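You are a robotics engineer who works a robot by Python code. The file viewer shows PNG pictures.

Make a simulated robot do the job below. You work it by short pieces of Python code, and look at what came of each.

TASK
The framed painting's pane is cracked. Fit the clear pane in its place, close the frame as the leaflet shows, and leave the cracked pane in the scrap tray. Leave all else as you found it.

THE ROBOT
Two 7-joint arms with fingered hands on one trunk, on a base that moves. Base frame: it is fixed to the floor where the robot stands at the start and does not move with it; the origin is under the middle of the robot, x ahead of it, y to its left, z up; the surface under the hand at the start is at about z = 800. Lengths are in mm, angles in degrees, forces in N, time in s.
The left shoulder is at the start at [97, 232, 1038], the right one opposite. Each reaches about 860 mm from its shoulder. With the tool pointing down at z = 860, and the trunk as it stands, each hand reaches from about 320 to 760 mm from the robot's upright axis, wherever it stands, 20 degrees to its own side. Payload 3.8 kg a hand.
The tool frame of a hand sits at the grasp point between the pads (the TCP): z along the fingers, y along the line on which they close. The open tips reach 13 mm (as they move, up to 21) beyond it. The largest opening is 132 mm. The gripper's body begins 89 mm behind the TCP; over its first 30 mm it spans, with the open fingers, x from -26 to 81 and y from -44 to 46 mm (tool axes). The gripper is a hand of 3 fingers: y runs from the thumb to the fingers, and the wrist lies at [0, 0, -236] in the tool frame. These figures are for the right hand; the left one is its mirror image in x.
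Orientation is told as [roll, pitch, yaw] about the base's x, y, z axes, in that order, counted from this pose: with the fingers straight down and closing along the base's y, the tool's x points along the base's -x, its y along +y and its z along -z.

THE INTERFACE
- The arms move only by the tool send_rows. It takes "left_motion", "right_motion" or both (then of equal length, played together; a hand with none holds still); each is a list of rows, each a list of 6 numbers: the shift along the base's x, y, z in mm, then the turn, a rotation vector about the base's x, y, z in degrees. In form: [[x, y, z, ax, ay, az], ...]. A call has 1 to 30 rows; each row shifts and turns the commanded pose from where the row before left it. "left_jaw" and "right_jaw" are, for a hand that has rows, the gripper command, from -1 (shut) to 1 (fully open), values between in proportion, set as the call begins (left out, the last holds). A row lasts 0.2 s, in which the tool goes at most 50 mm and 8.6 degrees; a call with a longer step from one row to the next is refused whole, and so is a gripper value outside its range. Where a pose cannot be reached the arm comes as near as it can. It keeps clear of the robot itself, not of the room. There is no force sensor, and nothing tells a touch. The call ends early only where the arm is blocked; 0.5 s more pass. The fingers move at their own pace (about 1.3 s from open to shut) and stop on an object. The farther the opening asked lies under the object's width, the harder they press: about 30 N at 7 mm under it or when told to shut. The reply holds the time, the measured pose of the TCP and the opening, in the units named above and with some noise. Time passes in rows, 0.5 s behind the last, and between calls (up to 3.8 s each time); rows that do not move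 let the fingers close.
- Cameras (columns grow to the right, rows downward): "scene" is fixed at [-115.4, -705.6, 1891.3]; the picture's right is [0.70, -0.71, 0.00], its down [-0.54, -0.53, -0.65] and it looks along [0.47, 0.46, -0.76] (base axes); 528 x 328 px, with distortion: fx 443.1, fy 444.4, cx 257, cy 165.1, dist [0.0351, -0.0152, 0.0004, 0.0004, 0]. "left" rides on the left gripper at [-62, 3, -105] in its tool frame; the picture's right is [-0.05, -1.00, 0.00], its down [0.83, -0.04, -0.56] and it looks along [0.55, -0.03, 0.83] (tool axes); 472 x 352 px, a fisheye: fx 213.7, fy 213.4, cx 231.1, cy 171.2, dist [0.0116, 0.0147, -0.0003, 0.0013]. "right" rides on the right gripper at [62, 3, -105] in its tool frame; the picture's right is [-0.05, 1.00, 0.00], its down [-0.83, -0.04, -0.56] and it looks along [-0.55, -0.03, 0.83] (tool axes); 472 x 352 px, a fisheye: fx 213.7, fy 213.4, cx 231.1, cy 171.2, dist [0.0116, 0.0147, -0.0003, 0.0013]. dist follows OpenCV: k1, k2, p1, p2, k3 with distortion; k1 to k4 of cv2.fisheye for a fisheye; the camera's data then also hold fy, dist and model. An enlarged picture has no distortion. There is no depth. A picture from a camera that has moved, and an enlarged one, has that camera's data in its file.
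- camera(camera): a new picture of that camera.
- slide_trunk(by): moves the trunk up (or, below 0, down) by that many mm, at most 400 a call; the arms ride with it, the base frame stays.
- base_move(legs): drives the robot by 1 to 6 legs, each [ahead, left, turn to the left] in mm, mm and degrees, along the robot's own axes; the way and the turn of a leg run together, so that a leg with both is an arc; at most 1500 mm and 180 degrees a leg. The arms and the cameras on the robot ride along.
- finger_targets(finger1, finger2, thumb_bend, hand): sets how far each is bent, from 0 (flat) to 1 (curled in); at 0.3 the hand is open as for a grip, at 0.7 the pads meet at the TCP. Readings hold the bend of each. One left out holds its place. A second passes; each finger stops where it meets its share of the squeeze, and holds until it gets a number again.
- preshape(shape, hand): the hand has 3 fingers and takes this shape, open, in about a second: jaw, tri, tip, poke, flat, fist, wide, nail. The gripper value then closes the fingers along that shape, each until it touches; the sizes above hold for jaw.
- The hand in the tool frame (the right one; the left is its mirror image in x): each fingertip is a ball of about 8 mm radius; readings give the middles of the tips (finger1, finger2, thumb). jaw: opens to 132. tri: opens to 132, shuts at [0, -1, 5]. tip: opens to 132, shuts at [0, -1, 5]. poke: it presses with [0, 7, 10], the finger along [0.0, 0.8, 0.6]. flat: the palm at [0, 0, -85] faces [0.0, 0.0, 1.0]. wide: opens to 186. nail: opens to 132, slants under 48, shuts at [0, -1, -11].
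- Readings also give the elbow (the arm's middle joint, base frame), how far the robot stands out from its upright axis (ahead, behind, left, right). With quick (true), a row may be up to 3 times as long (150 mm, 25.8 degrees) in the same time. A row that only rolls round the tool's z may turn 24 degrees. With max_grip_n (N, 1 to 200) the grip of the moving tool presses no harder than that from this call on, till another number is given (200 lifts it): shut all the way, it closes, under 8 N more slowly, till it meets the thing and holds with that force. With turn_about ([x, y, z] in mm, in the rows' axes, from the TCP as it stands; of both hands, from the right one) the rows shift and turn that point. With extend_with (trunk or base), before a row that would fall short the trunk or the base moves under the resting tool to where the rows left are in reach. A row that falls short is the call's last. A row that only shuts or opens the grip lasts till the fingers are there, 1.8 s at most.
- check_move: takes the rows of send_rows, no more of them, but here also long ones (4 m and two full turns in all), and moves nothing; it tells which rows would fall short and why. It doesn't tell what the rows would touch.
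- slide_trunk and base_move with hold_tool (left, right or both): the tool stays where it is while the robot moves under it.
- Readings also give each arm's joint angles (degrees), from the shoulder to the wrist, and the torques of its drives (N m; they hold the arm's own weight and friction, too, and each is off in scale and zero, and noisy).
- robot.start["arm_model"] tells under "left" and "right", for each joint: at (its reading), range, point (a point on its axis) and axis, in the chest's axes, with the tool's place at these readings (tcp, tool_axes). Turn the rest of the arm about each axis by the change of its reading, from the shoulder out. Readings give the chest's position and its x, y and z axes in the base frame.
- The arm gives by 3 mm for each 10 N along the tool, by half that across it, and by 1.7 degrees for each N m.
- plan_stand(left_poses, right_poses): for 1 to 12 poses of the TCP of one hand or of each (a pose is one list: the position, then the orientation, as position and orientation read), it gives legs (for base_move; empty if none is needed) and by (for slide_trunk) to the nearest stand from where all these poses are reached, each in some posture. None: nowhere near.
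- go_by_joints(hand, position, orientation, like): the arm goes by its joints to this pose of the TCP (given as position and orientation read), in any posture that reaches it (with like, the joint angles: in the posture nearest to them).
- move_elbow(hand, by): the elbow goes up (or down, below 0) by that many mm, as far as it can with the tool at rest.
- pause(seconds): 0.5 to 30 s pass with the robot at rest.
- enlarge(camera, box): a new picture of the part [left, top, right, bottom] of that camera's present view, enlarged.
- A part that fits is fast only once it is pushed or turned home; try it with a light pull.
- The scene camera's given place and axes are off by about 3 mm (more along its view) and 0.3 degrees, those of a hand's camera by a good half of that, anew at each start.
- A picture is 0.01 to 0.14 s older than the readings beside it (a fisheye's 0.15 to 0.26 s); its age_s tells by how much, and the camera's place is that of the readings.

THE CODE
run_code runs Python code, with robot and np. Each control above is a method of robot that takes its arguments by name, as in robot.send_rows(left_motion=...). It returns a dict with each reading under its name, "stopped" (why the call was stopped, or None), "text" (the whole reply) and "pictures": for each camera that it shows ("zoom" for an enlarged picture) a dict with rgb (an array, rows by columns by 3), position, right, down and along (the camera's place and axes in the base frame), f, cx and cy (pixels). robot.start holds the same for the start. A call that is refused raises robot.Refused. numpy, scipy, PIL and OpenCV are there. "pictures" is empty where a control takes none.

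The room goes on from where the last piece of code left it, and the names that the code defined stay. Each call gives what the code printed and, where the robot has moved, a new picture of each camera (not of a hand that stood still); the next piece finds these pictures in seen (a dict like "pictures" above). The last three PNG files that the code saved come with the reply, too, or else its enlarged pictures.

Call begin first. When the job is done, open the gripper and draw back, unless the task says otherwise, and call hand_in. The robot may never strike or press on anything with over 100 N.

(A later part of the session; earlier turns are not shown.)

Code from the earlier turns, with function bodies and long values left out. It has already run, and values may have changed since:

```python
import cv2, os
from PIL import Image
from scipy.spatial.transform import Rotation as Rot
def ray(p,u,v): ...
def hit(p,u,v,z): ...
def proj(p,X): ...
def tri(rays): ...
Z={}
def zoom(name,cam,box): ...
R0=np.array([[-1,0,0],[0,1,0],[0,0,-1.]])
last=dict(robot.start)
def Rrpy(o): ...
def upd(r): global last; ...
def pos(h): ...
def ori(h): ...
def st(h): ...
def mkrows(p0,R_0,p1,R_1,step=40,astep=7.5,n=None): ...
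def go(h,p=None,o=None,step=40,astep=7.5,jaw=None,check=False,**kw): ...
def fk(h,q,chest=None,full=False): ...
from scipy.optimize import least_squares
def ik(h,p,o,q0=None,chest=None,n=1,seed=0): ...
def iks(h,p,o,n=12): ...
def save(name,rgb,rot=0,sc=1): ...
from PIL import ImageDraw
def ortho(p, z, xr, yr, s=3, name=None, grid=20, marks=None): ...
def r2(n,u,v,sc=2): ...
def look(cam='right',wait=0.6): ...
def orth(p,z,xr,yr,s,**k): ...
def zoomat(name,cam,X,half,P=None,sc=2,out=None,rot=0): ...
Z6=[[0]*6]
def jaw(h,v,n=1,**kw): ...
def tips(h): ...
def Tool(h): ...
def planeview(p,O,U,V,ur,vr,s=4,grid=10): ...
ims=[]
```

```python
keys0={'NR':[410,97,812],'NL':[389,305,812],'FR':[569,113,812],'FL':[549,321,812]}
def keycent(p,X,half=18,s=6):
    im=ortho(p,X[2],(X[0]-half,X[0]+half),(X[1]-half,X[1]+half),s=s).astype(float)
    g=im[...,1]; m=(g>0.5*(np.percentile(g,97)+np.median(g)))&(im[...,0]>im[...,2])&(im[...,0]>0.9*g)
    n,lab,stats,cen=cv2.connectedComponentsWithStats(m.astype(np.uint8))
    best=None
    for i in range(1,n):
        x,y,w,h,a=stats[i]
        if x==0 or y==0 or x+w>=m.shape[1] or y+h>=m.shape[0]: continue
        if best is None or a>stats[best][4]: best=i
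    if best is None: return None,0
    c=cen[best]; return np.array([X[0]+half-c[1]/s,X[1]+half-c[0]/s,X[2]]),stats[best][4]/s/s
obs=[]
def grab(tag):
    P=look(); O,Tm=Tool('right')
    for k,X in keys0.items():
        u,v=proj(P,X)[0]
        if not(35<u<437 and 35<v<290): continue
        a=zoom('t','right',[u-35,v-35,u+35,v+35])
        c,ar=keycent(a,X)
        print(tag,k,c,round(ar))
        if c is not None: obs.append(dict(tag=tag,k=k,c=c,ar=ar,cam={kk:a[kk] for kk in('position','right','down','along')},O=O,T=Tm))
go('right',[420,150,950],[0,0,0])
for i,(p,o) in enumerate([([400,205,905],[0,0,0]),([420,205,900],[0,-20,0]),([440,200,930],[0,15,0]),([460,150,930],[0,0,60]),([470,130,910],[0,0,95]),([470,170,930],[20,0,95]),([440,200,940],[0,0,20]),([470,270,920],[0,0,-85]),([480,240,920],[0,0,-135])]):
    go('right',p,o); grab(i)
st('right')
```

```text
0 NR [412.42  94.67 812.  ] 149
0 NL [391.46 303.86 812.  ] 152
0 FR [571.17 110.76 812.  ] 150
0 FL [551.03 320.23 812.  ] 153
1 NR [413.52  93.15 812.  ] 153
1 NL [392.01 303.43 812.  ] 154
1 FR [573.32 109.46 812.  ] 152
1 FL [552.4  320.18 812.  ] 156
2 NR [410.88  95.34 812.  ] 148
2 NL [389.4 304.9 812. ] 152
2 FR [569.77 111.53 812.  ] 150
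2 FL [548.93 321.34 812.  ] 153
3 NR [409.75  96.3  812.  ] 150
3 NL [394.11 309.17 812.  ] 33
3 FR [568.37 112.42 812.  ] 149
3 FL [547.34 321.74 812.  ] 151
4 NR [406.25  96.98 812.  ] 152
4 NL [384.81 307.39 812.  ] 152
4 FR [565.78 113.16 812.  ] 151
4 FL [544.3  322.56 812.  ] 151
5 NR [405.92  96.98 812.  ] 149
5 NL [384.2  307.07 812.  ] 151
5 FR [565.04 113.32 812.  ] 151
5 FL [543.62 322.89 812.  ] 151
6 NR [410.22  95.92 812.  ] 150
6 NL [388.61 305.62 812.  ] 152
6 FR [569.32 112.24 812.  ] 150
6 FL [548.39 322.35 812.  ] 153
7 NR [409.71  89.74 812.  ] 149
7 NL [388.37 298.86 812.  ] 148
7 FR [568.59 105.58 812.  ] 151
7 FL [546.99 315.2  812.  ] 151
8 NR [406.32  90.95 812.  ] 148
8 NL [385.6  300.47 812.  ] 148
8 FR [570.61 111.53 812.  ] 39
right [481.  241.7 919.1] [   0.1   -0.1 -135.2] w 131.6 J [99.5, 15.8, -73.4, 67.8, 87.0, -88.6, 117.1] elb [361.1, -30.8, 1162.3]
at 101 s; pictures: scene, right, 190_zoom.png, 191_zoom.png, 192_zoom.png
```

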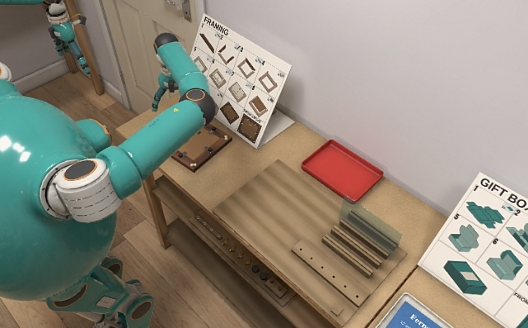

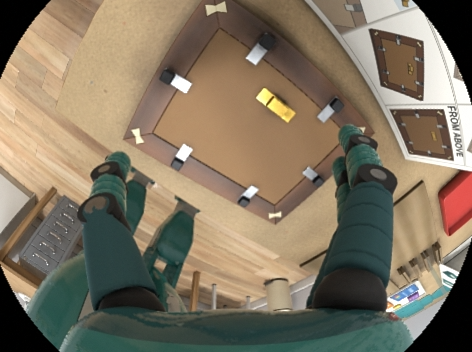

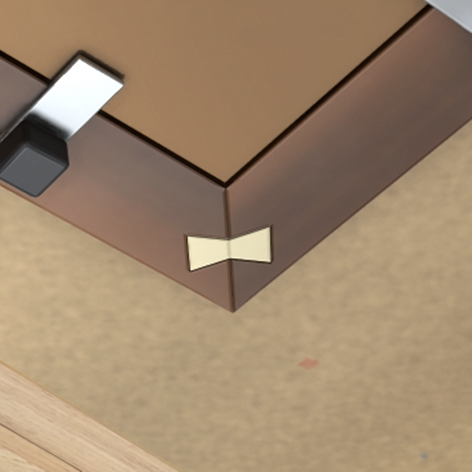

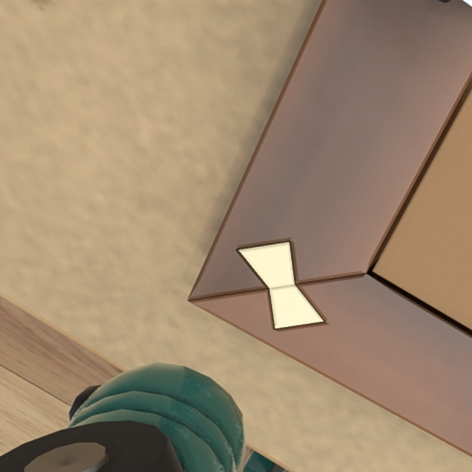

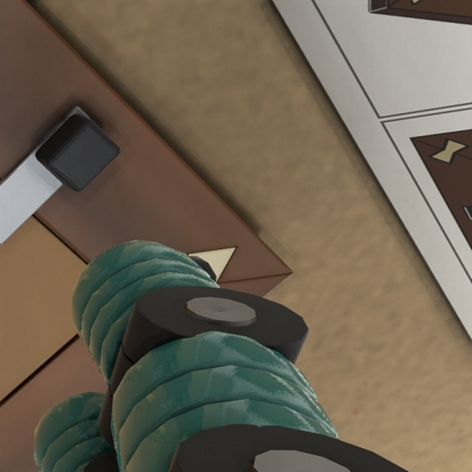

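```python
G=[o for o in obs if o['ar']>140]
CAMT={'right':np.array([[-0.05,1.0,0.0],[-0.83,-0.04,-0.56],[-0.55,-0.03,0.83]])}
def camR(c): return np.array([c['right'],c['down'],c['along']]).T
for o in G[::4]:
    print(o['tag'],o['T'].T@(np.array(o['cam']['position'])-o['O']), np.round((o['T'].T@camR(o['cam'])).T.ravel(),4).tolist())
kn=list(keys0)
def res(x,pr=True):
    out=[]
    for o in G:
        Rc=camR(o['cam']); c=np.array(o['cam']['position']); d=Rc.T@(o['c']-c)
        Rn=Rc@Rot.from_rotvec(np.radians(x[3:6])).as_matrix(); cn=c+Rc@x[:3]
        i=kn.index(o['k']); X=np.r_[x[7+2*i:9+2*i],x[6]]
        dd=Rn@d; h=cn+dd*(X[2]-cn[2])/dd[2]; out+=list(h[:2]-X[:2])
    if pr: out+=list(x[:3]/2*0.5)+list(x[3:6]/0.2*0.5)
    return np.array(out)
x0=np.r_[np.zeros(6),812,np.array([keys0[k][:2] for k in kn]).ravel()]
s=least_squares(res,x0); print(s.x, np.std(res(s.x,False))); 
rr=res(s.x,False).reshape(-1,2)
for t in range(9): print(t,np.mean([r for r,o in zip(rr,G) if o['tag']==t],0))
Rc=G[0]['T'].T@camR(G[0]['cam']); print('tool offset',Rc@s.x[:3])
```

```text
0 [  61.38    1.23 -104.59] [-0.0503, 0.9988, -0.0002, -0.8305, -0.0419, -0.5555, -0.5549, -0.0278, 0.8315]
1 [  62.55    2.21 -103.69] [-0.0512, 0.9987, -0.0007, -0.8306, -0.0429, -0.5553, -0.5546, -0.0279, 0.8316]
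2 [  62.55    2.84 -105.19] [-0.0511, 0.9987, -0.0001, -0.8296, -0.0425, -0.5568, -0.5561, -0.0283, 0.8306]
3 [  63.93    2.51 -103.92] [-0.053, 0.9986, 0.0002, -0.8309, -0.0439, -0.5547, -0.5539, -0.0296, 0.8321]
4 [  62.26    4.43 -105.81] [-0.0511, 0.9987, -0.003, -0.8316, -0.0441, -0.5536, -0.553, -0.0258, 0.8329]
5 [  62.22    4.62 -103.51] [-0.0525, 0.9986, -0.0012, -0.8304, -0.0443, -0.5552, -0.5546, -0.0282, 0.8318]
6 [  64.1     4.4  -104.88] [-0.0522, 0.9987, -0.0023, -0.8308, -0.0448, -0.5547, -0.5541, -0.027, 0.832]
7 [  60.96    3.66 -103.61] [-0.0524, 0.9986, -0.0003, -0.8306, -0.0437, -0.5551, -0.5544, -0.0288, 0.8317]
8 [  60.92    3.51 -105.1 ] [-0.0541, 0.9985, 0.002, -0.8316, -0.0439, -0.5538, -0.5528, -0.0317, 0.8326]
[  0.51  -1.16  -2.42  -0.02  -0.41   0.19 815.8  408.23  95.03 388.34 302.38 565.73 109.99 545.9  317.33] 0.5232471277743405
0 [ 0.45 -0.2 ]
1 [ 0.12 -0.58]
2 [0.33 0.68]
3 [ 0.71 -0.82]
4 [-0.32 -0.12]
5 [-0.19  0.12]
6 [-0.72  0.62]
7 [-0.16 -0.28]
8 [-0.08  0.74]
tool offset [ 2.28  0.63 -1.37]
at 101 s; pictures: none, as the robot has not moved
```

```python
CAL={'right':s.x[:6].copy()}
def fix(p,cam='right'):
    if cam not in CAL or p.get('fixed'): return p
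    x=CAL[cam]; q=dict(p); Rc=camR(p); Rn=Rc@Rot.from_rotvec(np.radians(x[3:6])).as_matrix()
    q['position']=np.array(p['position'])+Rc@x[:3]; q['right'],q['down'],q['along']=Rn.T; q['fixed']=True
    return q
def look(cam='right',wait=0.6):
    if wait: upd(robot.pause(seconds=wait))
    return fix(robot.camera(camera=cam)['pictures'][cam],cam)
def zoom(name,cam,box):
    r=robot.enlarge(camera=cam,box=[int(b) for b in box]); Z[name]=fix(r['pictures']['zoom'],cam); return Z[name]
def avg(n=6):
    A={h:[] for h in('left','right')}
    for i in range(n):
        upd(robot.pause(seconds=0.5))
        for h in A: A[h].append((pos(h),Rrpy(ori(h)),np.array(last[h+'_joint torques']),np.array(last[h+'_fingertips'])))
    return {h:dict(p=np.mean([a[0] for a in A[h]],0),sd=np.std([a[0] for a in A[h]],0),R=Rot.from_matrix([a[1] for a in A[h]]).mean().as_matrix(),tq=np.mean([a[2] for a in A[h]],0),tqsd=np.std([a[2] for a in A[h]],0),tips=np.mean([a[3] for a in A[h]],0)) for h in A}
cmd={}
def sync(hs=('left','right'),n=8):
    a=avg(n)
    for h in hs: cmd[h]=[a[h]['p'].copy(),a[h]['R'].copy()]
    return a
def rpy(R): return Rot.from_matrix(R).as_euler('xyz',degrees=True)
def asR(o): return np.array(o,float) if np.shape(o)==(3,3) else Rrpy(o)
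def go(h,p=None,o=None,step=40,astep=7.5,jaw=None,check=False,n=None,**kw):
    p0,Ra=cmd[h]
    p=p0.copy() if p is None else np.array(p,float); R1=Ra if o is None else asR(o)
    rows=mkrows(p0,Ra,p,R1,step,astep,n)
    if check:
        r=robot.check_move(**{h+'_motion':rows if len(rows)<=30 else mkrows(p0,Ra,p,R1,n=30)}); print(r['text'].split('\n')[0]); return r
    while rows:
        a={h+'_motion':rows[:30]}; rows=rows[30:]
        if jaw is not None: a[h+'_jaw']=jaw
        r=upd(robot.send_rows(**a,**kw))
        if r.get('stopped'):
            cmd[h]=[pos(h),Rrpy(ori(h))]; raise RuntimeError('stopped: '+str(r['stopped'])+' at '+str(pos(h)))
    cmd[h]=[p,R1]
    e=np.linalg.norm(pos(h)-p)
    if e>5: print('!! off by',pos(h)-p)
    return r
def rel(h,d,**kw): return go(h,cmd[h][0]+np.array(d,float),**kw)
a=sync(); print(a)
go('right',[400,205,905],[0,0,5.5]); a=avg(); print(a['right']['p'],rpy(a['right']['R']))
P=look(); zz=zoom('F1','right',[110,60,360,290])
phi=np.degrees(np.arctan2(408.23+565.73-388.34-545.9,302.38+317.33-95.03-109.99)); FC=np.array([477.05,206.18]); print(phi)
def fr(a,b,z=816): 
    c,s_=np.cos(np.radians(phi)),np.sin(np.radians(phi)); return np.array([FC[0]+c*a-s_*b,FC[1]+s_*a+c*b,z])
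def frview(p,z,ar=(-110,110),br=(-135,135),s=4,grid=10):
    # image up = +a (far), left = +b ; labels: u=-b, v=-a
    return planeview(p,fr(0,0,z),fr(0,-1)-fr(0,0),fr(-1,0)-fr(0,0),(-br[1],-br[0]),(-ar[1],-ar[0]),s,grid)
save('a',frview(zz,816,s=4.5))
```

```text
{'left': {'p': array([342.9, 601.7, 991.1]), 'sd': array([0., 0., 0.]), 'R': array([[ 1.,  0.,  0.],
       [-0.,  1., -0.],
       [-0.,  0.,  1.]]), 'tq': array([ 6.06,  2.36,  8.41, -1.39, -0.04, -0.06, -0.12]), 'tqsd': array([0.16, 0.08, 0.17, 0.12, 0.01, 0.02, 0.02]), 'tips': array([[-12.3,  74. ,   4.6],
       [ 12.2,  74.6,   4.2],
       [  0.6, -75.1,   4. ]])}, 'right': {'p': array([480.98, 241.82, 919.1 ]), 'sd': array([0.04, 0.04, 0.  ]), 'R': array([[-0.71,  0.7 ,  0.  ],
       [-0.7 , -0.71,  0.  ],
       [ 0.  ,  0.  ,  1.  ]]), 'tq': array([12.75,  6.68,  4.46,  0.49,  0.  ,  0.18,  0.03]), 'tqsd': array([0.05, 0.18, 0.05, 0.06, 0.01, 0.01, 0.01]), 'tips': array([[ 11.9,  73.6,   5.8],
       [-11.9,  73.9,   6.4],
       [ -0.1, -75.7,   4.3]])}}
[399.52 205.98 906.48] [ 0.1 -0.1  5.4]
5.471236005952435
at 113 s; pictures: scene, right, a.png
```

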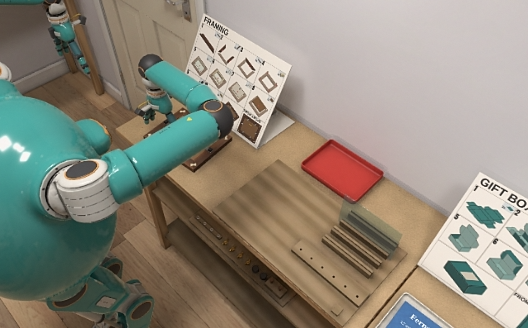

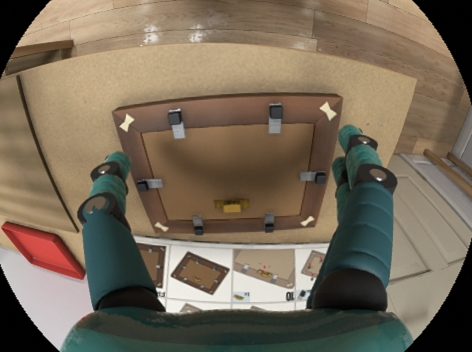

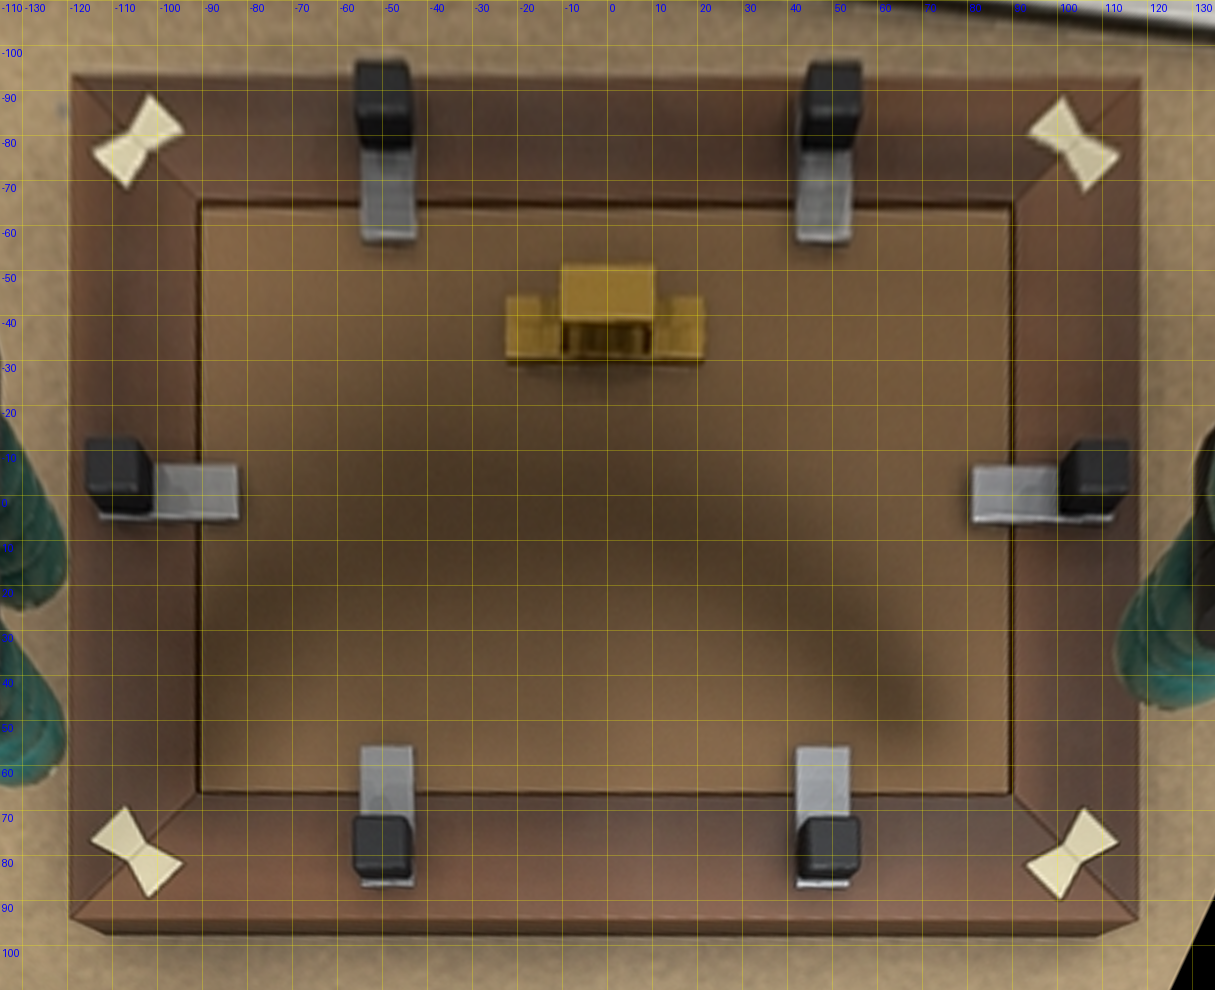

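```python
CL={'NR':(-80,-48.5),'NL':(-80,48.5),'FR':(80,-48.5),'FL':(80,48.5),'R':(0,-105),'L':(0,105)}
def jw(w): return w/66.-1
go('right',fr(*CL['NR'],870),[0,0,phi],jaw=jw(30))
go('right',fr(*CL['NR'],842),step=15)
P=look(); st('right'); tips('right')
zz=zoom('t','right',[171,110,291,230]); save('a',zz['rgb'],0,2)
def toolview(p,z,h='right',r=35,s=12,O=None):
    # plane at height z around the tool axis: right=+tool y, down=-tool x ; uses the camera's own pose sample
    Tm=camR(p)@RCT[h].T; O=np.array(p['position'])-Tm@PCT[h]
    return planeview(p,O+Tm[:,2]*(z-O[2])/Tm[2,2],Tm[:,1],-Tm[:,0],(-r,r),(-r,r),s,5),O
Rn=Rot.from_matrix([o['T'].T@camR(o['cam']) for o in G]).mean().as_matrix()
RCT={'right':Rn@Rot.from_rotvec(np.radians(CAL['right'][3:6])).as_matrix()}; PCT={'right':np.array([62,3,-105.])+Rn@CAL['right'][:3]}
im,O=toolview(zz,825.7); save('b',im); print(O,cmd['right'][0])
```

```text
right [399.9 152.1 843.2] [ 0.1 -0.1  5.4] w 29.5 J [88.7, 32.3, -80.2, 100.6, 79.9, -81.6, -8.3] elb [356.7, -140.9, 1124.7]
right jaw w 29.5 bend [0.61, 0.61, 0.61] [[12.2, 22.9, 5.3], [-12.2, 22.7, 5.2], [0.4, -23.7, 4.0]]
[399.15 151.74 843.89] [402.04 150.27 842.  ]
at 116 s; pictures: scene, right, a.png, b.png
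```

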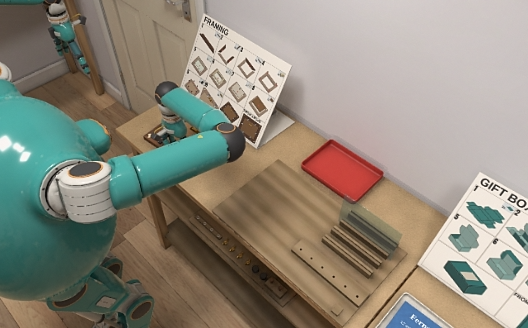

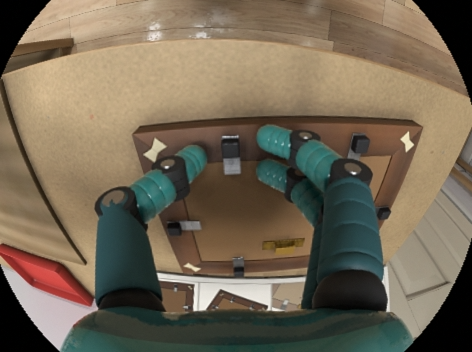

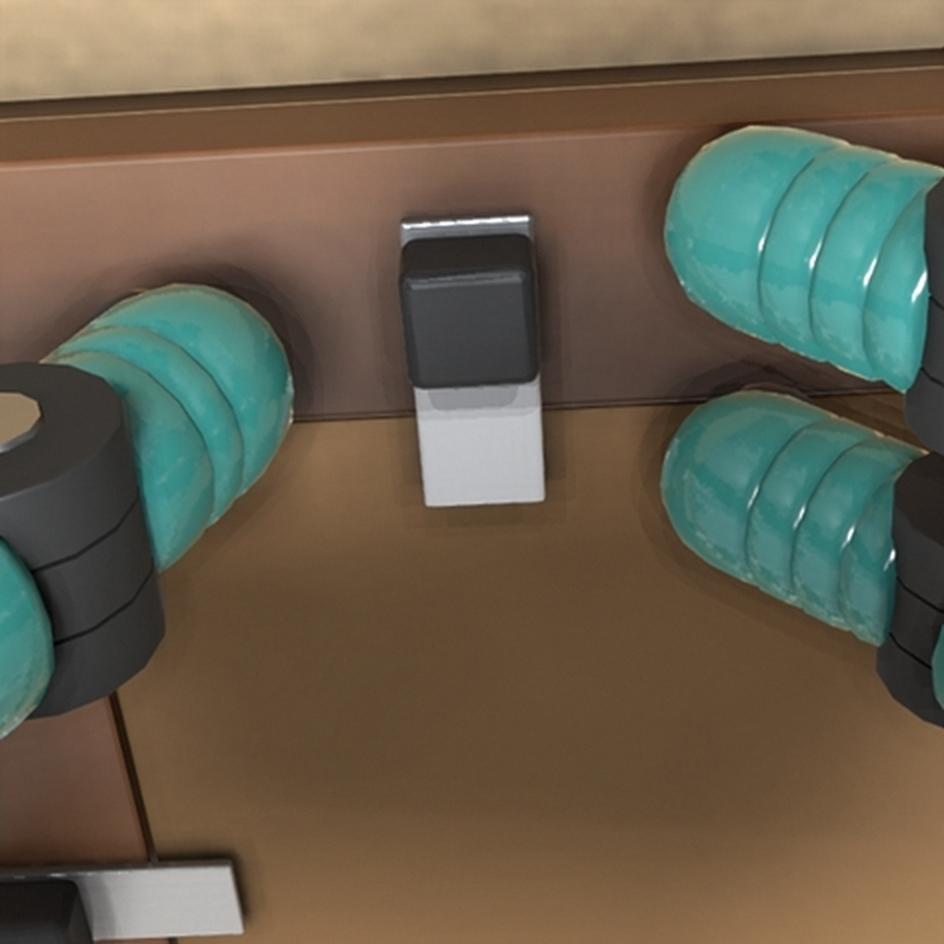

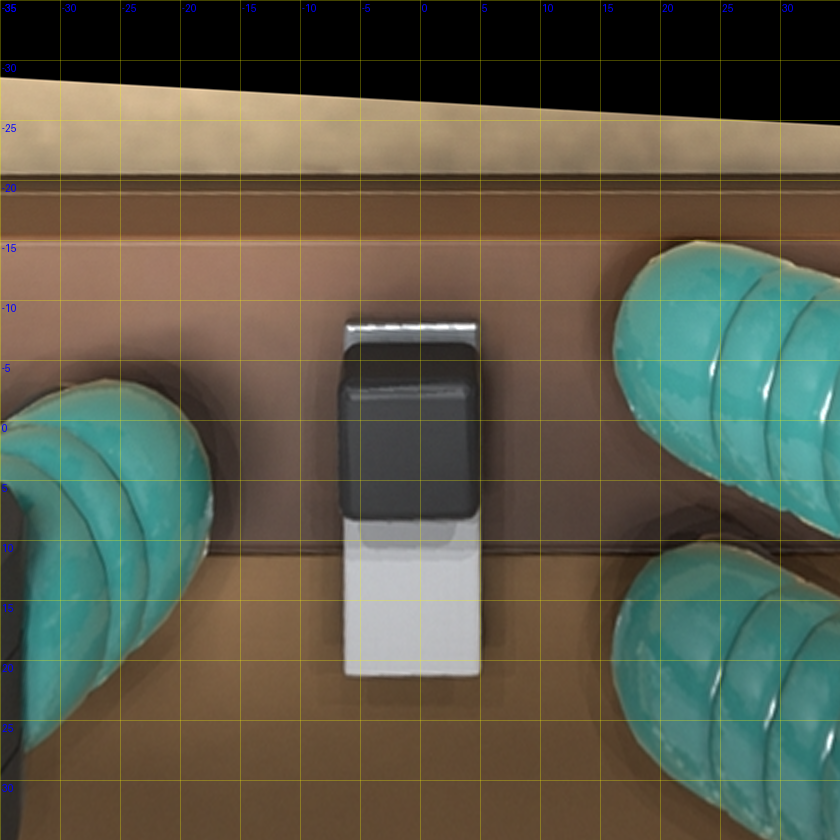

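```python
def rebias(h='right',P=None):
    # re-estimate where the commanded pose really is (free air only)
    P=P or look(h); Tm=camR(P)@RCT[h].T; O=np.array(P['position'])-Tm@PCT[h]
    cmd[h][0]=(O+pos(h))/2
    cmd[h][1]=Rot.from_matrix([Tm@R0,Rrpy(ori(h))]).mean().as_matrix()
rebias(P=P); print(cmd['right'][0],rpy(cmd['right'][1]))
go('right',fr(*CL['NR'],834),[0,0,phi],step=10)
def gray(a): return cv2.cvtColor(np.asarray(a).astype(np.uint8),cv2.COLOR_RGB2GRAY).astype(np.float32)
def shift(a,b,box):
    x0,y0,x1,y1=box; A=gray(a)[y0:y1,x0:x1]; B=gray(b)
    r=cv2.matchTemplate(B,A,cv2.TM_CCOEFF_NORMED); _,m,_,(x,y)=cv2.minMaxLoc(r)
    def sub(l,c,r_): return 0.5*(l-r_)/(l-2*c+r_)
    try: return np.array([x+sub(r[y,x-1],r[y,x],r[y,x+1])-x0,y+sub(r[y-1,x],r[y,x],r[y+1,x])-y0])
    except Exception: return np.array([x-x0,y-y0],float)
prev=None
for z in(834,833,832,831,830,829,828):
    go('right',fr(*CL['NR'],z)); look(); zz=zoom('t','right',[171,110,291,230])
    if prev is not None: print(z,pos('right'),'clip',shift(prev,zz['rgb'],(190,120,290,290)),'f1',shift(prev,zz['rgb'],(340,70,440,170)),'th',shift(prev,zz['rgb'],(60,160,140,250)),last['right_joint torques'])
    prev=zz['rgb']
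im,O=toolview(zz,825.7); save('b',im)
```

```text
[399.53 151.92 843.55] [ 0.07 -0.09  5.4 ]
833 [404.1 150.2 831.7] clip [0.07 2.97] f1 [-0.01  0.01] th [-0.05  0.04] [11.36, 5.23, 4.89, 1.54, 0.02, 0.17, 0.05]
832 [404.5 149.1 830.4] clip [ 4.28 -0.89] f1 [0.01 0.06] th [-0.03  0.01] [11.18, 5.58, 4.84, 1.35, 0.04, 0.18, 0.03]
831 [404.7 148.9 831. ] clip [-0.19  1.32] f1 [-0.11  0.01] th [-0.03  0.03] [10.75, 5.86, 4.53, 1.48, 0.07, 0.22, 0.03]
830 [404.8 148.8 830.8] clip [1.15 0.42] f1 [2.86 0.21] th [0.81 0.22] [10.59, 4.88, 4.22, 1.39, 0.01, 0.28, 0.02]
829 [404.7 149.  830.7] clip [-1.78  0.68] f1 [-1.08  0.56] th [-2.96  0.86] [9.82, 5.34, 3.77, 1.45, 0.02, 0.35, 0.06]
828 [404.8 149.1 831.1] clip [-0.47 -1.24] f1 [ 1.34 -0.79] th [ 1.44 -2.26] [9.39, 4.61, 3.25, 0.85, -0.03, 0.41, 0.05]
at 124 s; pictures: scene, right, b.png
```

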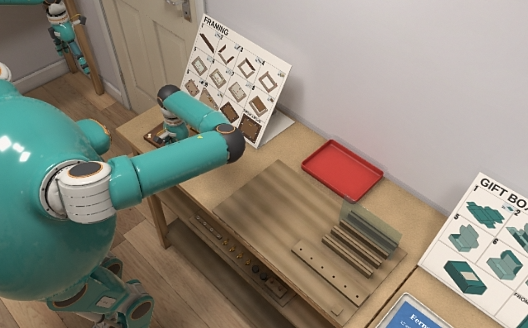

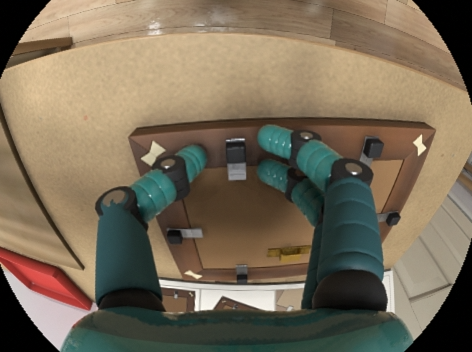

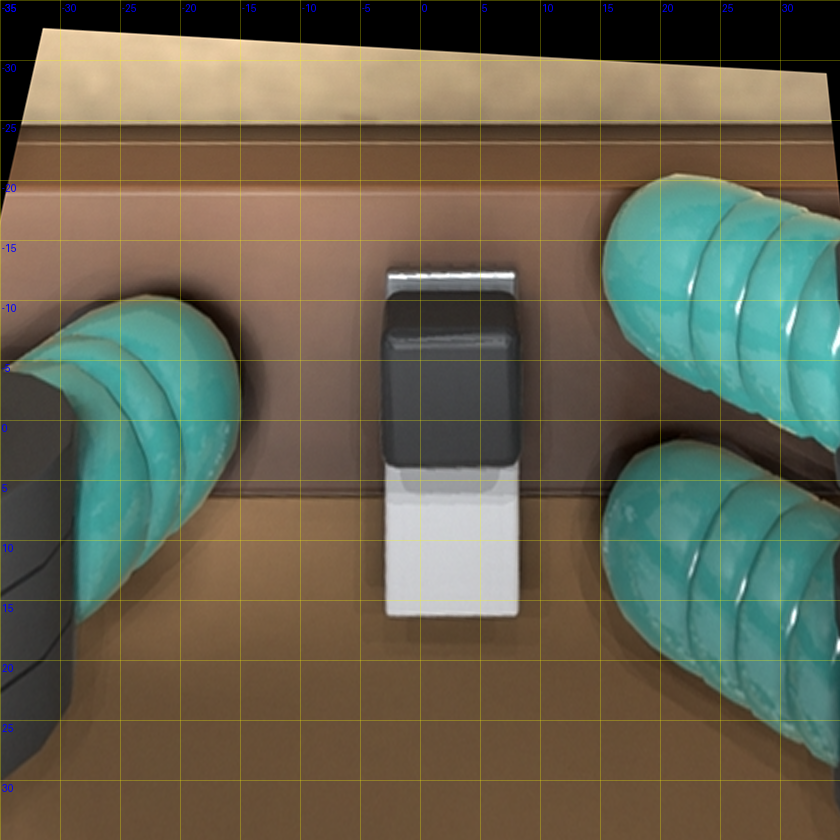

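```python
cmd['right'][0]+=np.array([2.5,-1.4,-0.7])
go('right',fr(*CL['NR'],833)); look()
go('right',fr(*CL['NR'],831)); look(); st('right')
zz=zoom('t','right',[171,110,291,230]); i1,O=toolview(zz,825.7,s=8)
jaw('right',-1,max_grip_n=12); look(); st('right'); tips('right')
zz=zoom('t','right',[171,110,291,230]); i2,O=toolview(zz,825.7,s=8)
save('a',np.hstack([i1,i2]))
```

```text
right [402.4 149.8 830.8] [ 0.1 -0.1  5.4] w 29.0 J [88.5, 32.2, -81.8, 99.8, 79.4, -79.8, -8.8] elb [355.4, -139.5, 1125.3]
right [402.4 149.4 830.7] [ 0.  -0.1  5.4] w 2.7 J [88.5, 32.2, -81.8, 99.8, 79.4, -79.8, -8.8] elb [355.4, -139.5, 1125.3]
right jaw w 2.7 bend [0.71, 0.68, 0.69] [[12.0, 4.5, 4.8], [-11.7, 12.0, 5.5], [-0.6, -9.6, 4.1]]
at 128 s; pictures: scene, right, a.png
```

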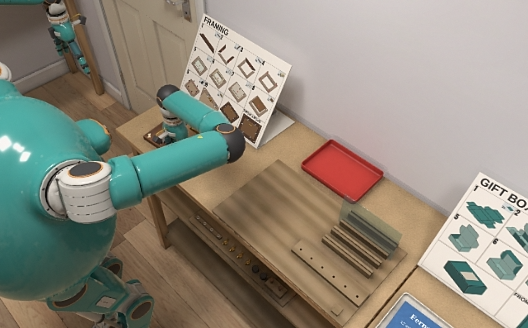

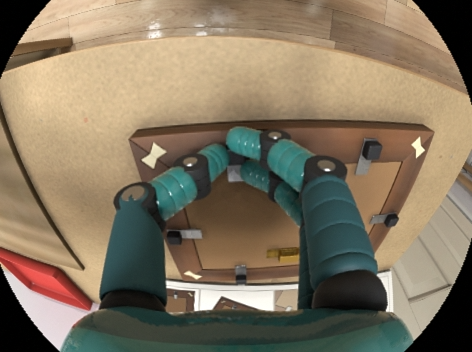

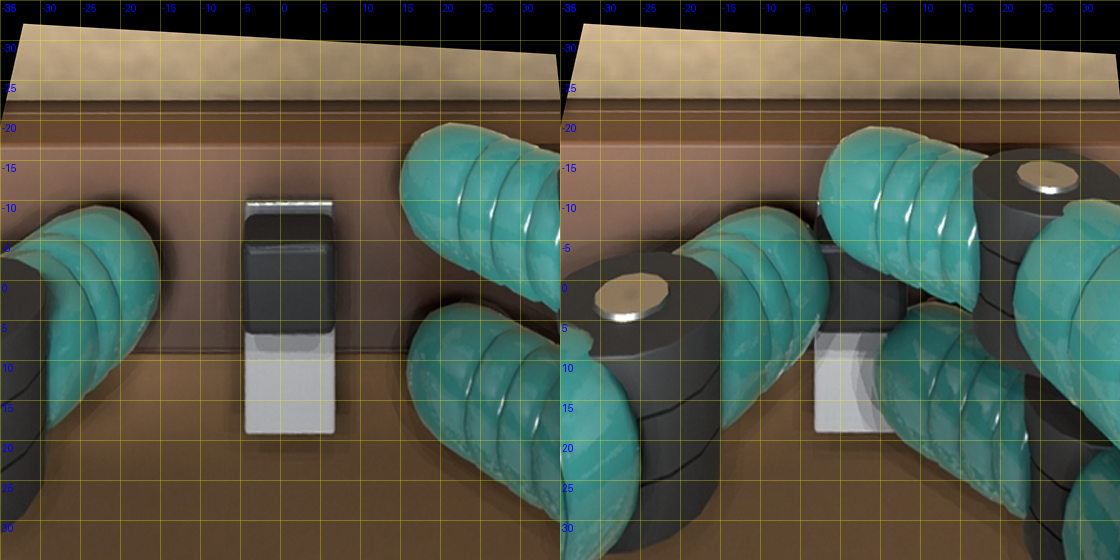

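```python
go('right',None,[0,0,phi-15],astep=3); P=look(); st('right'); tips('right'); print(last['right_joint torques'])
zz=zoom('t','right',[111,90,351,300]); save('a',frview(zz,816,s=4.5))
```

```text
right [402.9 150.3 832.5] [ 0.3  0.1 -9. ] w 2.5 J [87.5, 32.1, -80.5, 99.7, 78.9, -80.7, 5.1] elb [353.6, -139.7, 1120.7]
right jaw w 2.5 bend [0.73, 0.66, 0.69] [[12.3, 2.1, 3.1], [-12.3, 14.3, 6.4], [0.3, -8.8, 4.4]]
[11.43, 5.98, 4.62, 0.62, -0.14, -0.08, 0.23]
at 131 s; pictures: scene, right, a.png
```

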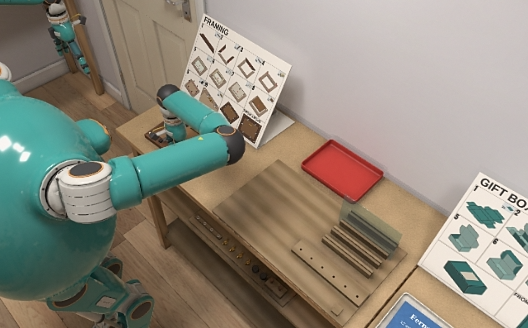

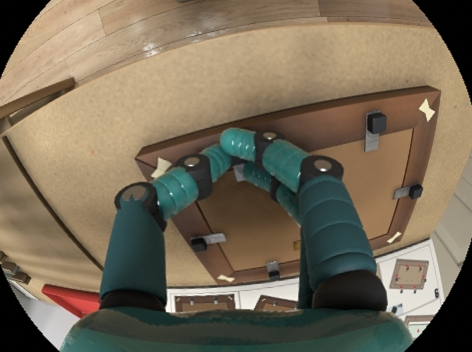

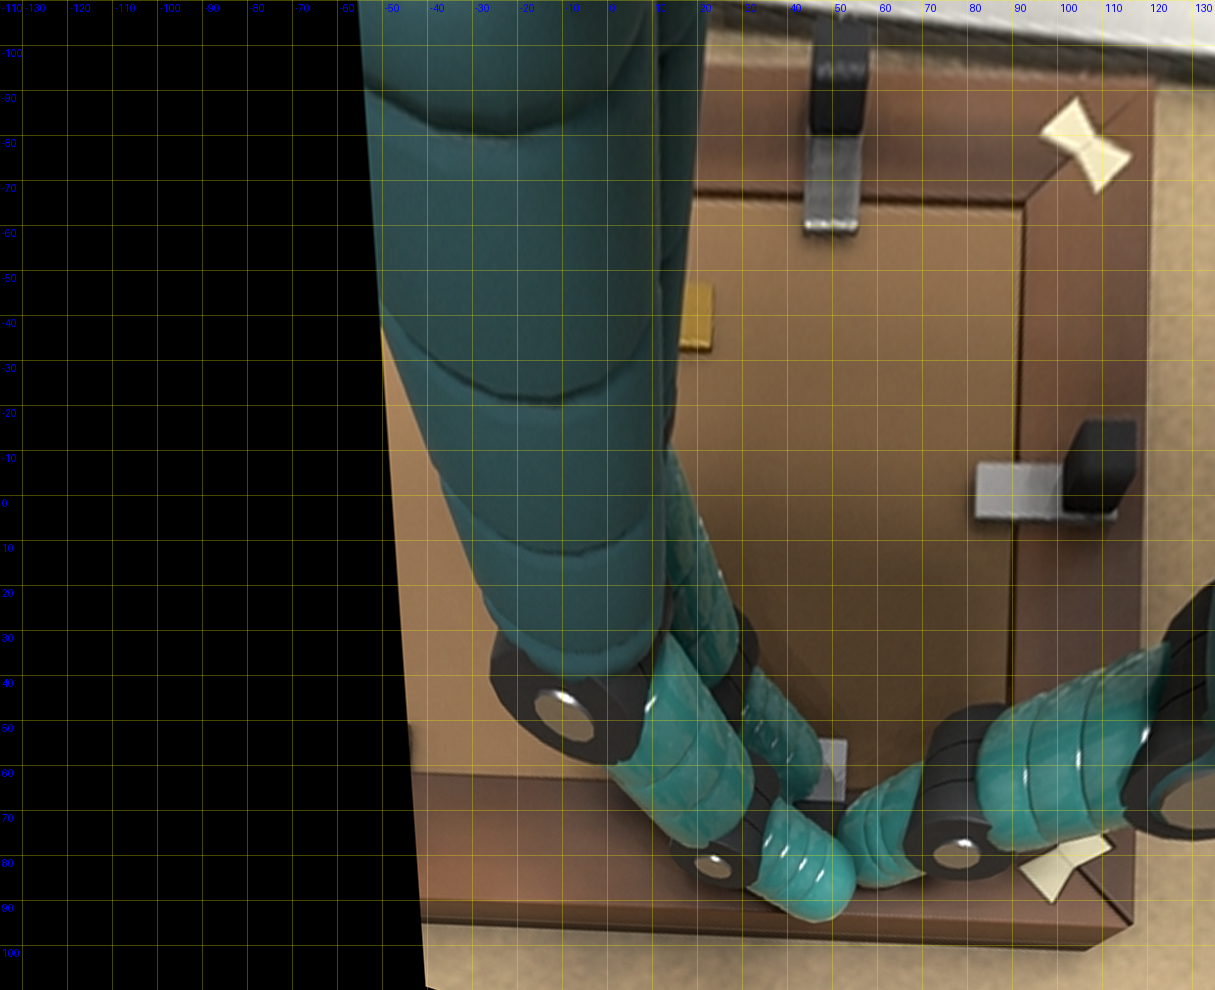

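```python
go('right',None,[0,0,phi],astep=4); jaw('right',jw(30)); rel('right',[0,0,40],step=15)
def findframe(z=816,verbose=True,cam='right',names=None):
    global FC,phi
    P=look(cam); pts=[];mod=[]
    KM={'NR':(-79.1,-104.1),'NL':(-79.1,104.1),'FR':(79.1,-104.1),'FL':(79.1,104.1)}
    for k,m in KM.items():
        if names and k not in names: continue
        X=fr(*m,z); u,v=proj(P,X)[0]
        if not(35<u<437 and 35<v<290): continue
        a=zoom('t',cam,[u-35,v-35,u+35,v+35]); c,ar=keycent(a,X,half=20)
        if verbose: print(k,c,round(ar))
        if c is not None and 135<ar<170: pts.append(c[:2]); mod.append(m)
    if len(pts)<2: print('frame not found'); return None
    pts=np.array(pts);mod=np.array(mod); a=pts-pts.mean(0); b=mod-mod.mean(0)
    th=np.arctan2((b[:,0]*a[:,1]-b[:,1]*a[:,0]).sum(),(a*b).sum()); Rm=np.array([[np.cos(th),-np.sin(th)],[np.sin(th),np.cos(th)]])
    FC=pts.mean(0)-Rm@mod.mean(0); phi=np.degrees(th); print('frame',FC,round(phi,2),'n',len(pts),'scale',round(np.linalg.norm(a)/np.linalg.norm(b),4)); return P
go('right',[400,205,905],[0,0,5.5],jaw=1); findframe()
zz=zoom('F1','right',[110,60,360,290]); save('a',frview(zz,816,s=3.5))
```

```text
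NR [406.42  97.89 816.  ] 148
NL [394.4  306.29 816.  ] 149
FR [564.81 108.55 816.  ] 149
FL [552.84 316.97 816.  ] 151
frame [479.62 207.43] 3.5 n 4 scale 1.003
at 136 s; pictures: scene, right, a.png
```

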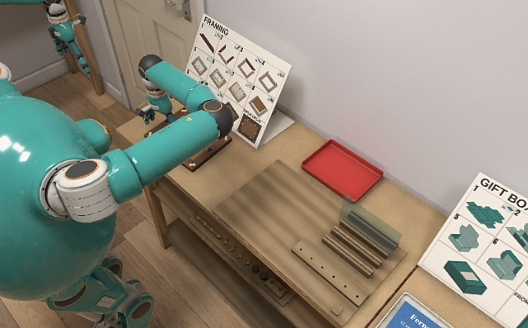

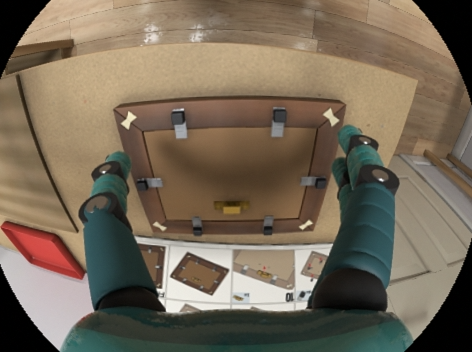

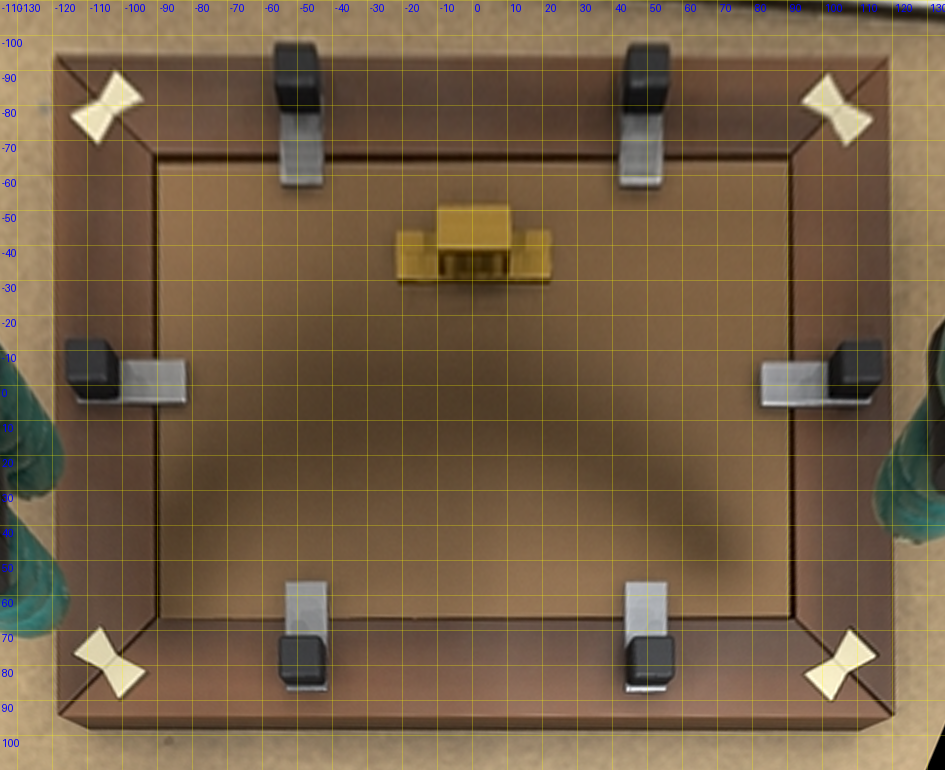

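```python
PSI={'NR':45,'NL':45,'FR':-45,'FL':-45,'R':135,'L':45}
def ydir(yaw): return np.array([-np.sin(np.radians(yaw)),np.cos(np.radians(yaw)),0])
def xdir(yaw): return -np.array([np.cos(np.radians(yaw)),np.sin(np.radians(yaw)),0])
def tv(z=825.7,s=8,r=35):
    zz=zoom('t','right',[161,100,301,240]); return toolview(zz,z,s=s,r=r)[0]
k='NR'; yw=phi+PSI[k]
go('right',fr(*CL[k],860)-3*ydir(yw),[0,0,yw],jaw=jw(30))
go('right',fr(*CL[k],836)-3*ydir(yw),step=10); look(); st('right'); print(cmd['right'][0])
i1=tv()
go('right',fr(*CL[k],831)-3*ydir(yw),step=3); look(); st('right'); i2=tv()
save('a',np.hstack([i1,i2]))
```

```text
right [403.4 153.3 834.5] [ 0.   0.  48.7] w 30.8 J [89.7, 32.1, -82.5, 99.4, 80.6, -79.2, -52.2] elb [356.5, -135.9, 1134.5]
[404.97 152.15 836.  ]
right [404.5 152.5 830.4] [ 0.   0.  48.7] w 30.8 J [89.3, 31.9, -82.8, 99.1, 80.1, -78.9, -52.2] elb [359.8, -138.7, 1131.1]
at 141 s; pictures: scene, right, a.png
```

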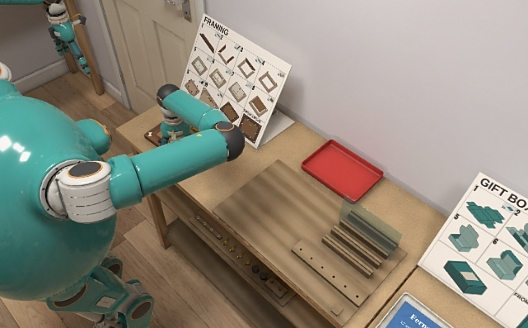

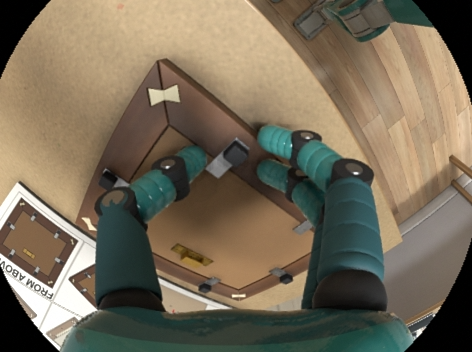

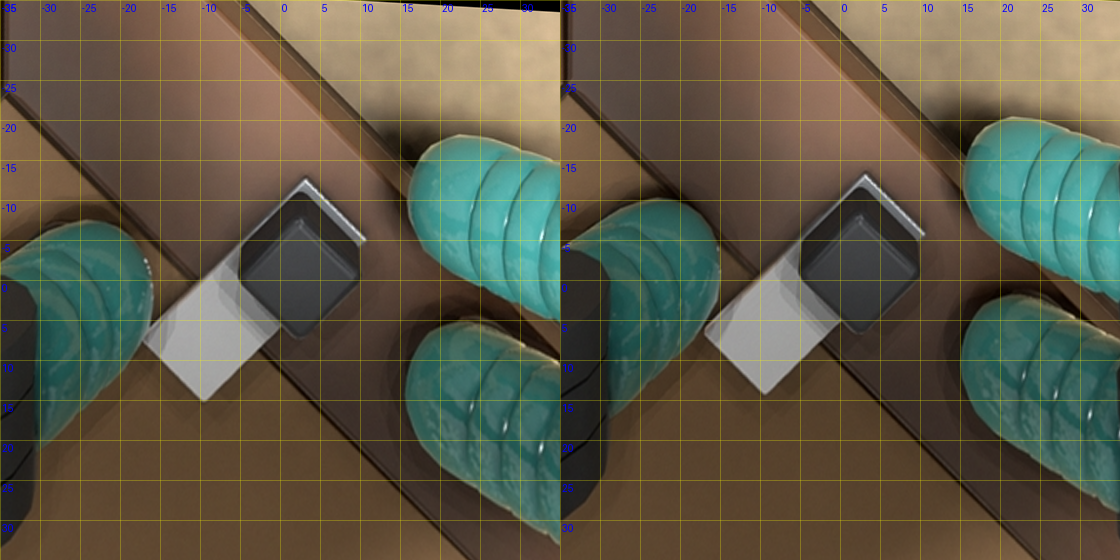

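```python
jaw('right',-1,max_grip_n=25); look(); st('right'); tips('right'); print(last['right_joint torques'])
i1=tv(); a=zoom('s0','scene',[130,95,240,180])
rel('right',[0,0,6],step=1.5); look(); st('right'); tips('right'); print(last['right_joint torques'])
i2=tv(); b=zoom('s1','scene',[130,95,240,180])
save('a',np.hstack([i1,i2])); save('b',np.hstack([a['rgb'],b['rgb']]))
```

```text
right [404.8 152.2 830.2] [ 0.1  0.  48.6] w 5.0 J [89.3, 31.9, -82.8, 99.1, 80.1, -78.9, -52.3] elb [359.8, -138.7, 1131.1]
right jaw w 5.0 bend [0.7, 0.7, 0.68] [[11.7, 6.7, 4.9], [-12.3, 7.4, 5.9], [0.1, -11.2, 3.8]]
[11.48, 5.38, 5.09, 1.86, 0.11, 0.35, 0.04]
right [406.  152.8 836.1] [ 0.1  0.  48.6] w 4.9 J [89.7, 32.2, -82.4, 99.3, 80.7, -79.3, -52.3] elb [357.5, -138.5, 1133.8]
right jaw w 4.9 bend [0.7, 0.7, 0.68] [[11.7, 6.7, 4.9], [-12.3, 7.4, 5.9], [0.1, -11.2, 3.8]]
[12.2, 6.21, 5.41, 1.34, 0.01, 0.11, 0.04]
at 145 s; pictures: scene, right, a.png, b.png
```

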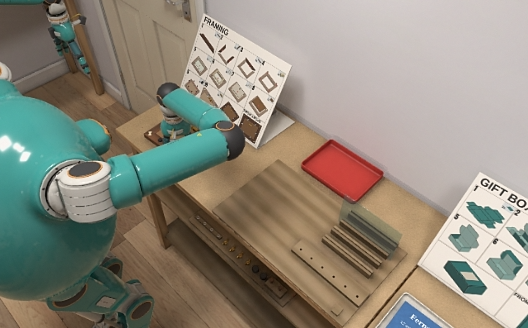

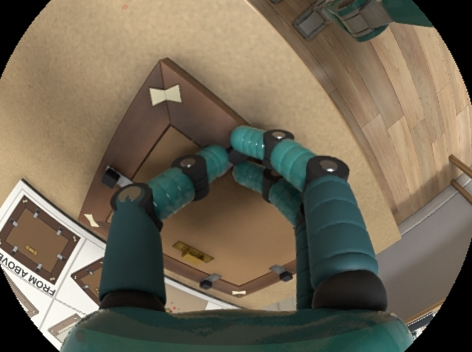

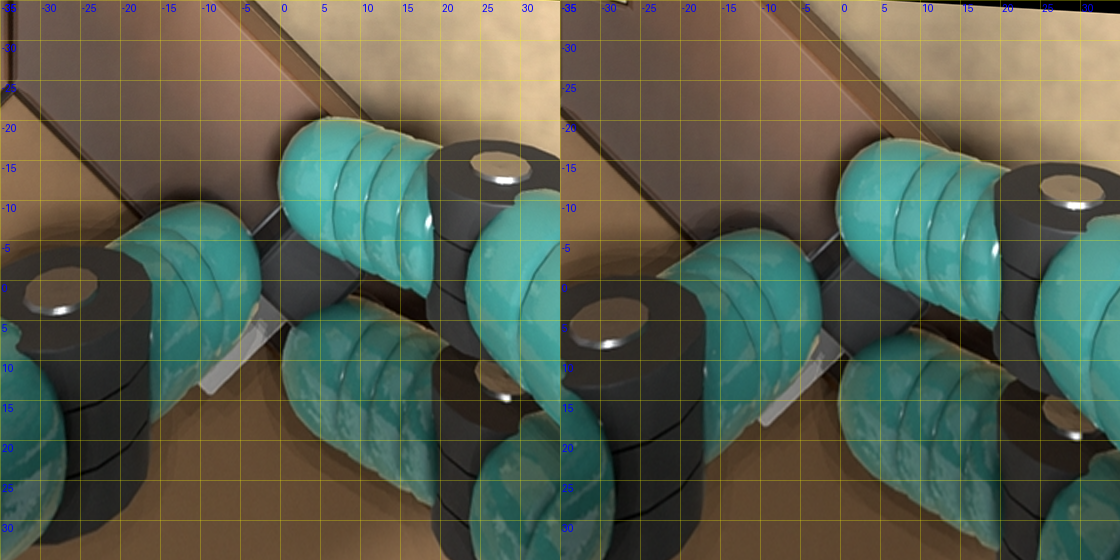

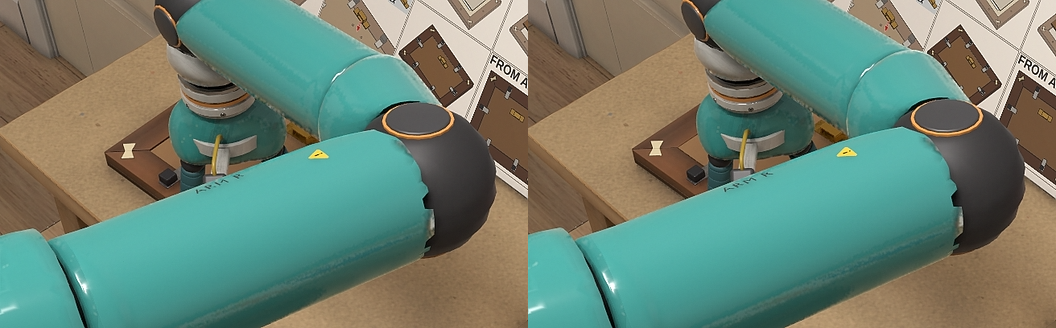

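```python
rel('right',[0,0,-6],step=1.5)
def Rz(a): return Rot.from_euler('z',a,degrees=True).as_matrix()
def Rx(a): return Rot.from_euler('x',a,degrees=True).as_matrix()
def Ry(a): return Rot.from_euler('y',a,degrees=True).as_matrix()
jaw('left',-1,max_grip_n=200)
go('left',[420,400,930],[-35,0,phi],check=True)
go('left',[420,400,930],[-35,0,phi]); go('left',fr(-20,45,880),check=True); go('left',fr(-20,45,880)); st('left'); tips('left')
```

```text
every row is in reach
every row is in reach
left [457.4 250.6 878.9] [-35.    0.1   3.4] w 0.1 J [85.9, 66.4, -88.0, 105.9, -68.6, 40.0, -43.1] elb [281.2, 607.4, 1181.1]
left jaw w 0.1 bend [0.74, 0.74, 0.74] [[-11.6, -0.9, 2.5], [12.2, -1.2, 3.3], [-0.5, 0.4, 0.3]]
at 155 s; pictures: scene, right, left
```

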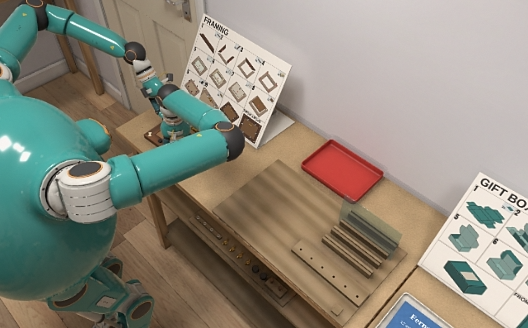

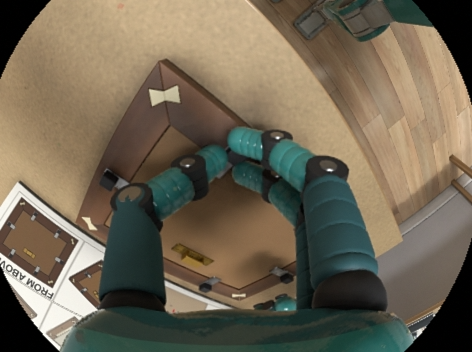

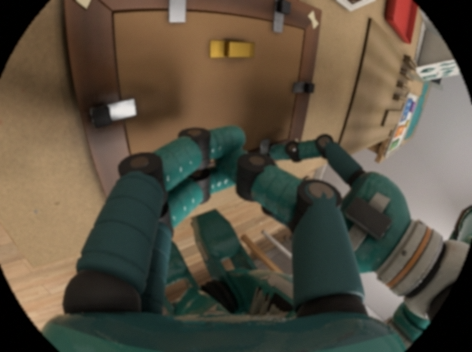

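```python
go('left',fr(-25,32,835),step=15); look(); print(pos('left'),last['left_joint torques'])
for z in(830,827,824,822):
    go('left',fr(-25,32,z),step=2); look(); print(z,pos('left'),last['left_joint torques'],last['left_fingertips'])
i1=tv()
for i in range(4):
    rel('right',[0,0,3],step=1.5); look(); print(cmd['right'][0][2],pos('right'),last['right_joint torques'],last['right_fingertips'],pos('left'))
i2=tv(); save('a',np.hstack([i1,i2]))
```

```text
[452.3 240.3 836. ] [14.08, 3.71, 8.71, 0.95, 0.22, -0.51, -0.11]
830 [452.3 239.7 832.2] [14.23, 3.32, 8.94, 0.9, 0.24, -0.53, -0.18] [[-11.6, -0.9, 2.5], [12.2, -1.2, 3.3], [-0.5, 0.4, 0.3]]
827 [453.9 238.2 827.1] [14.1, 3.31, 9.04, 1.35, 0.21, -0.53, -0.13] [[-11.6, -0.9, 2.5], [12.2, -1.2, 3.3], [-0.5, 0.4, 0.3]]
824 [451.9 238.1 826.7] [13.66, 3.22, 7.41, 0.94, 0.03, -0.33, -0.1] [[-11.6, -0.9, 2.5], [12.2, -1.2, 3.3], [-0.5, 0.4, 0.3]]
822 [452.9 237.6 825.7] [12.43, 3.13, 6.43, 0.53, -0.16, -0.15, -0.15] [[-12.5, -1.9, 3.1], [11.8, -1.6, 3.4], [-0.5, 0.4, 0.3]]
834.0 [404.  151.7 835. ] [11.12, 7.4, 4.46, 0.65, -0.12, -0.38, 0.01] [[12.2, 4.9, 2.9], [-11.8, 5.1, 4.4], [0.4, -6.1, 0.7]] [453.  237.4 825.7]
837.0 [404.6 153.4 837.1] [12.55, 5.73, 5.73, 1.6, 0.07, 0.07, 0.02] [[11.8, 2.6, 3.1], [-11.8, 5.1, 4.4], [0.4, -6.2, 2.8]] [453.3 237.2 826. ]
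840.0 [403.9 153.3 839.5] [12.78, 5.36, 6.0, 1.99, 0.17, 0.15, 0.06] [[11.8, 2.6, 3.1], [-11.8, 5.1, 4.4], [0.4, -6.2, 2.8]] [451.5 237.9 826.1]
843.0 [405.3 152.3 843.4] [11.48, 5.91, 4.89, 1.21, 0.01, 0.16, 0.04] [[11.8, 2.6, 3.1], [-11.8, 5.1, 4.4], [0.4, -6.2, 2.8]] [452.  238.5 824.9]
at 168 s; pictures: scene, right, left, a.png
```

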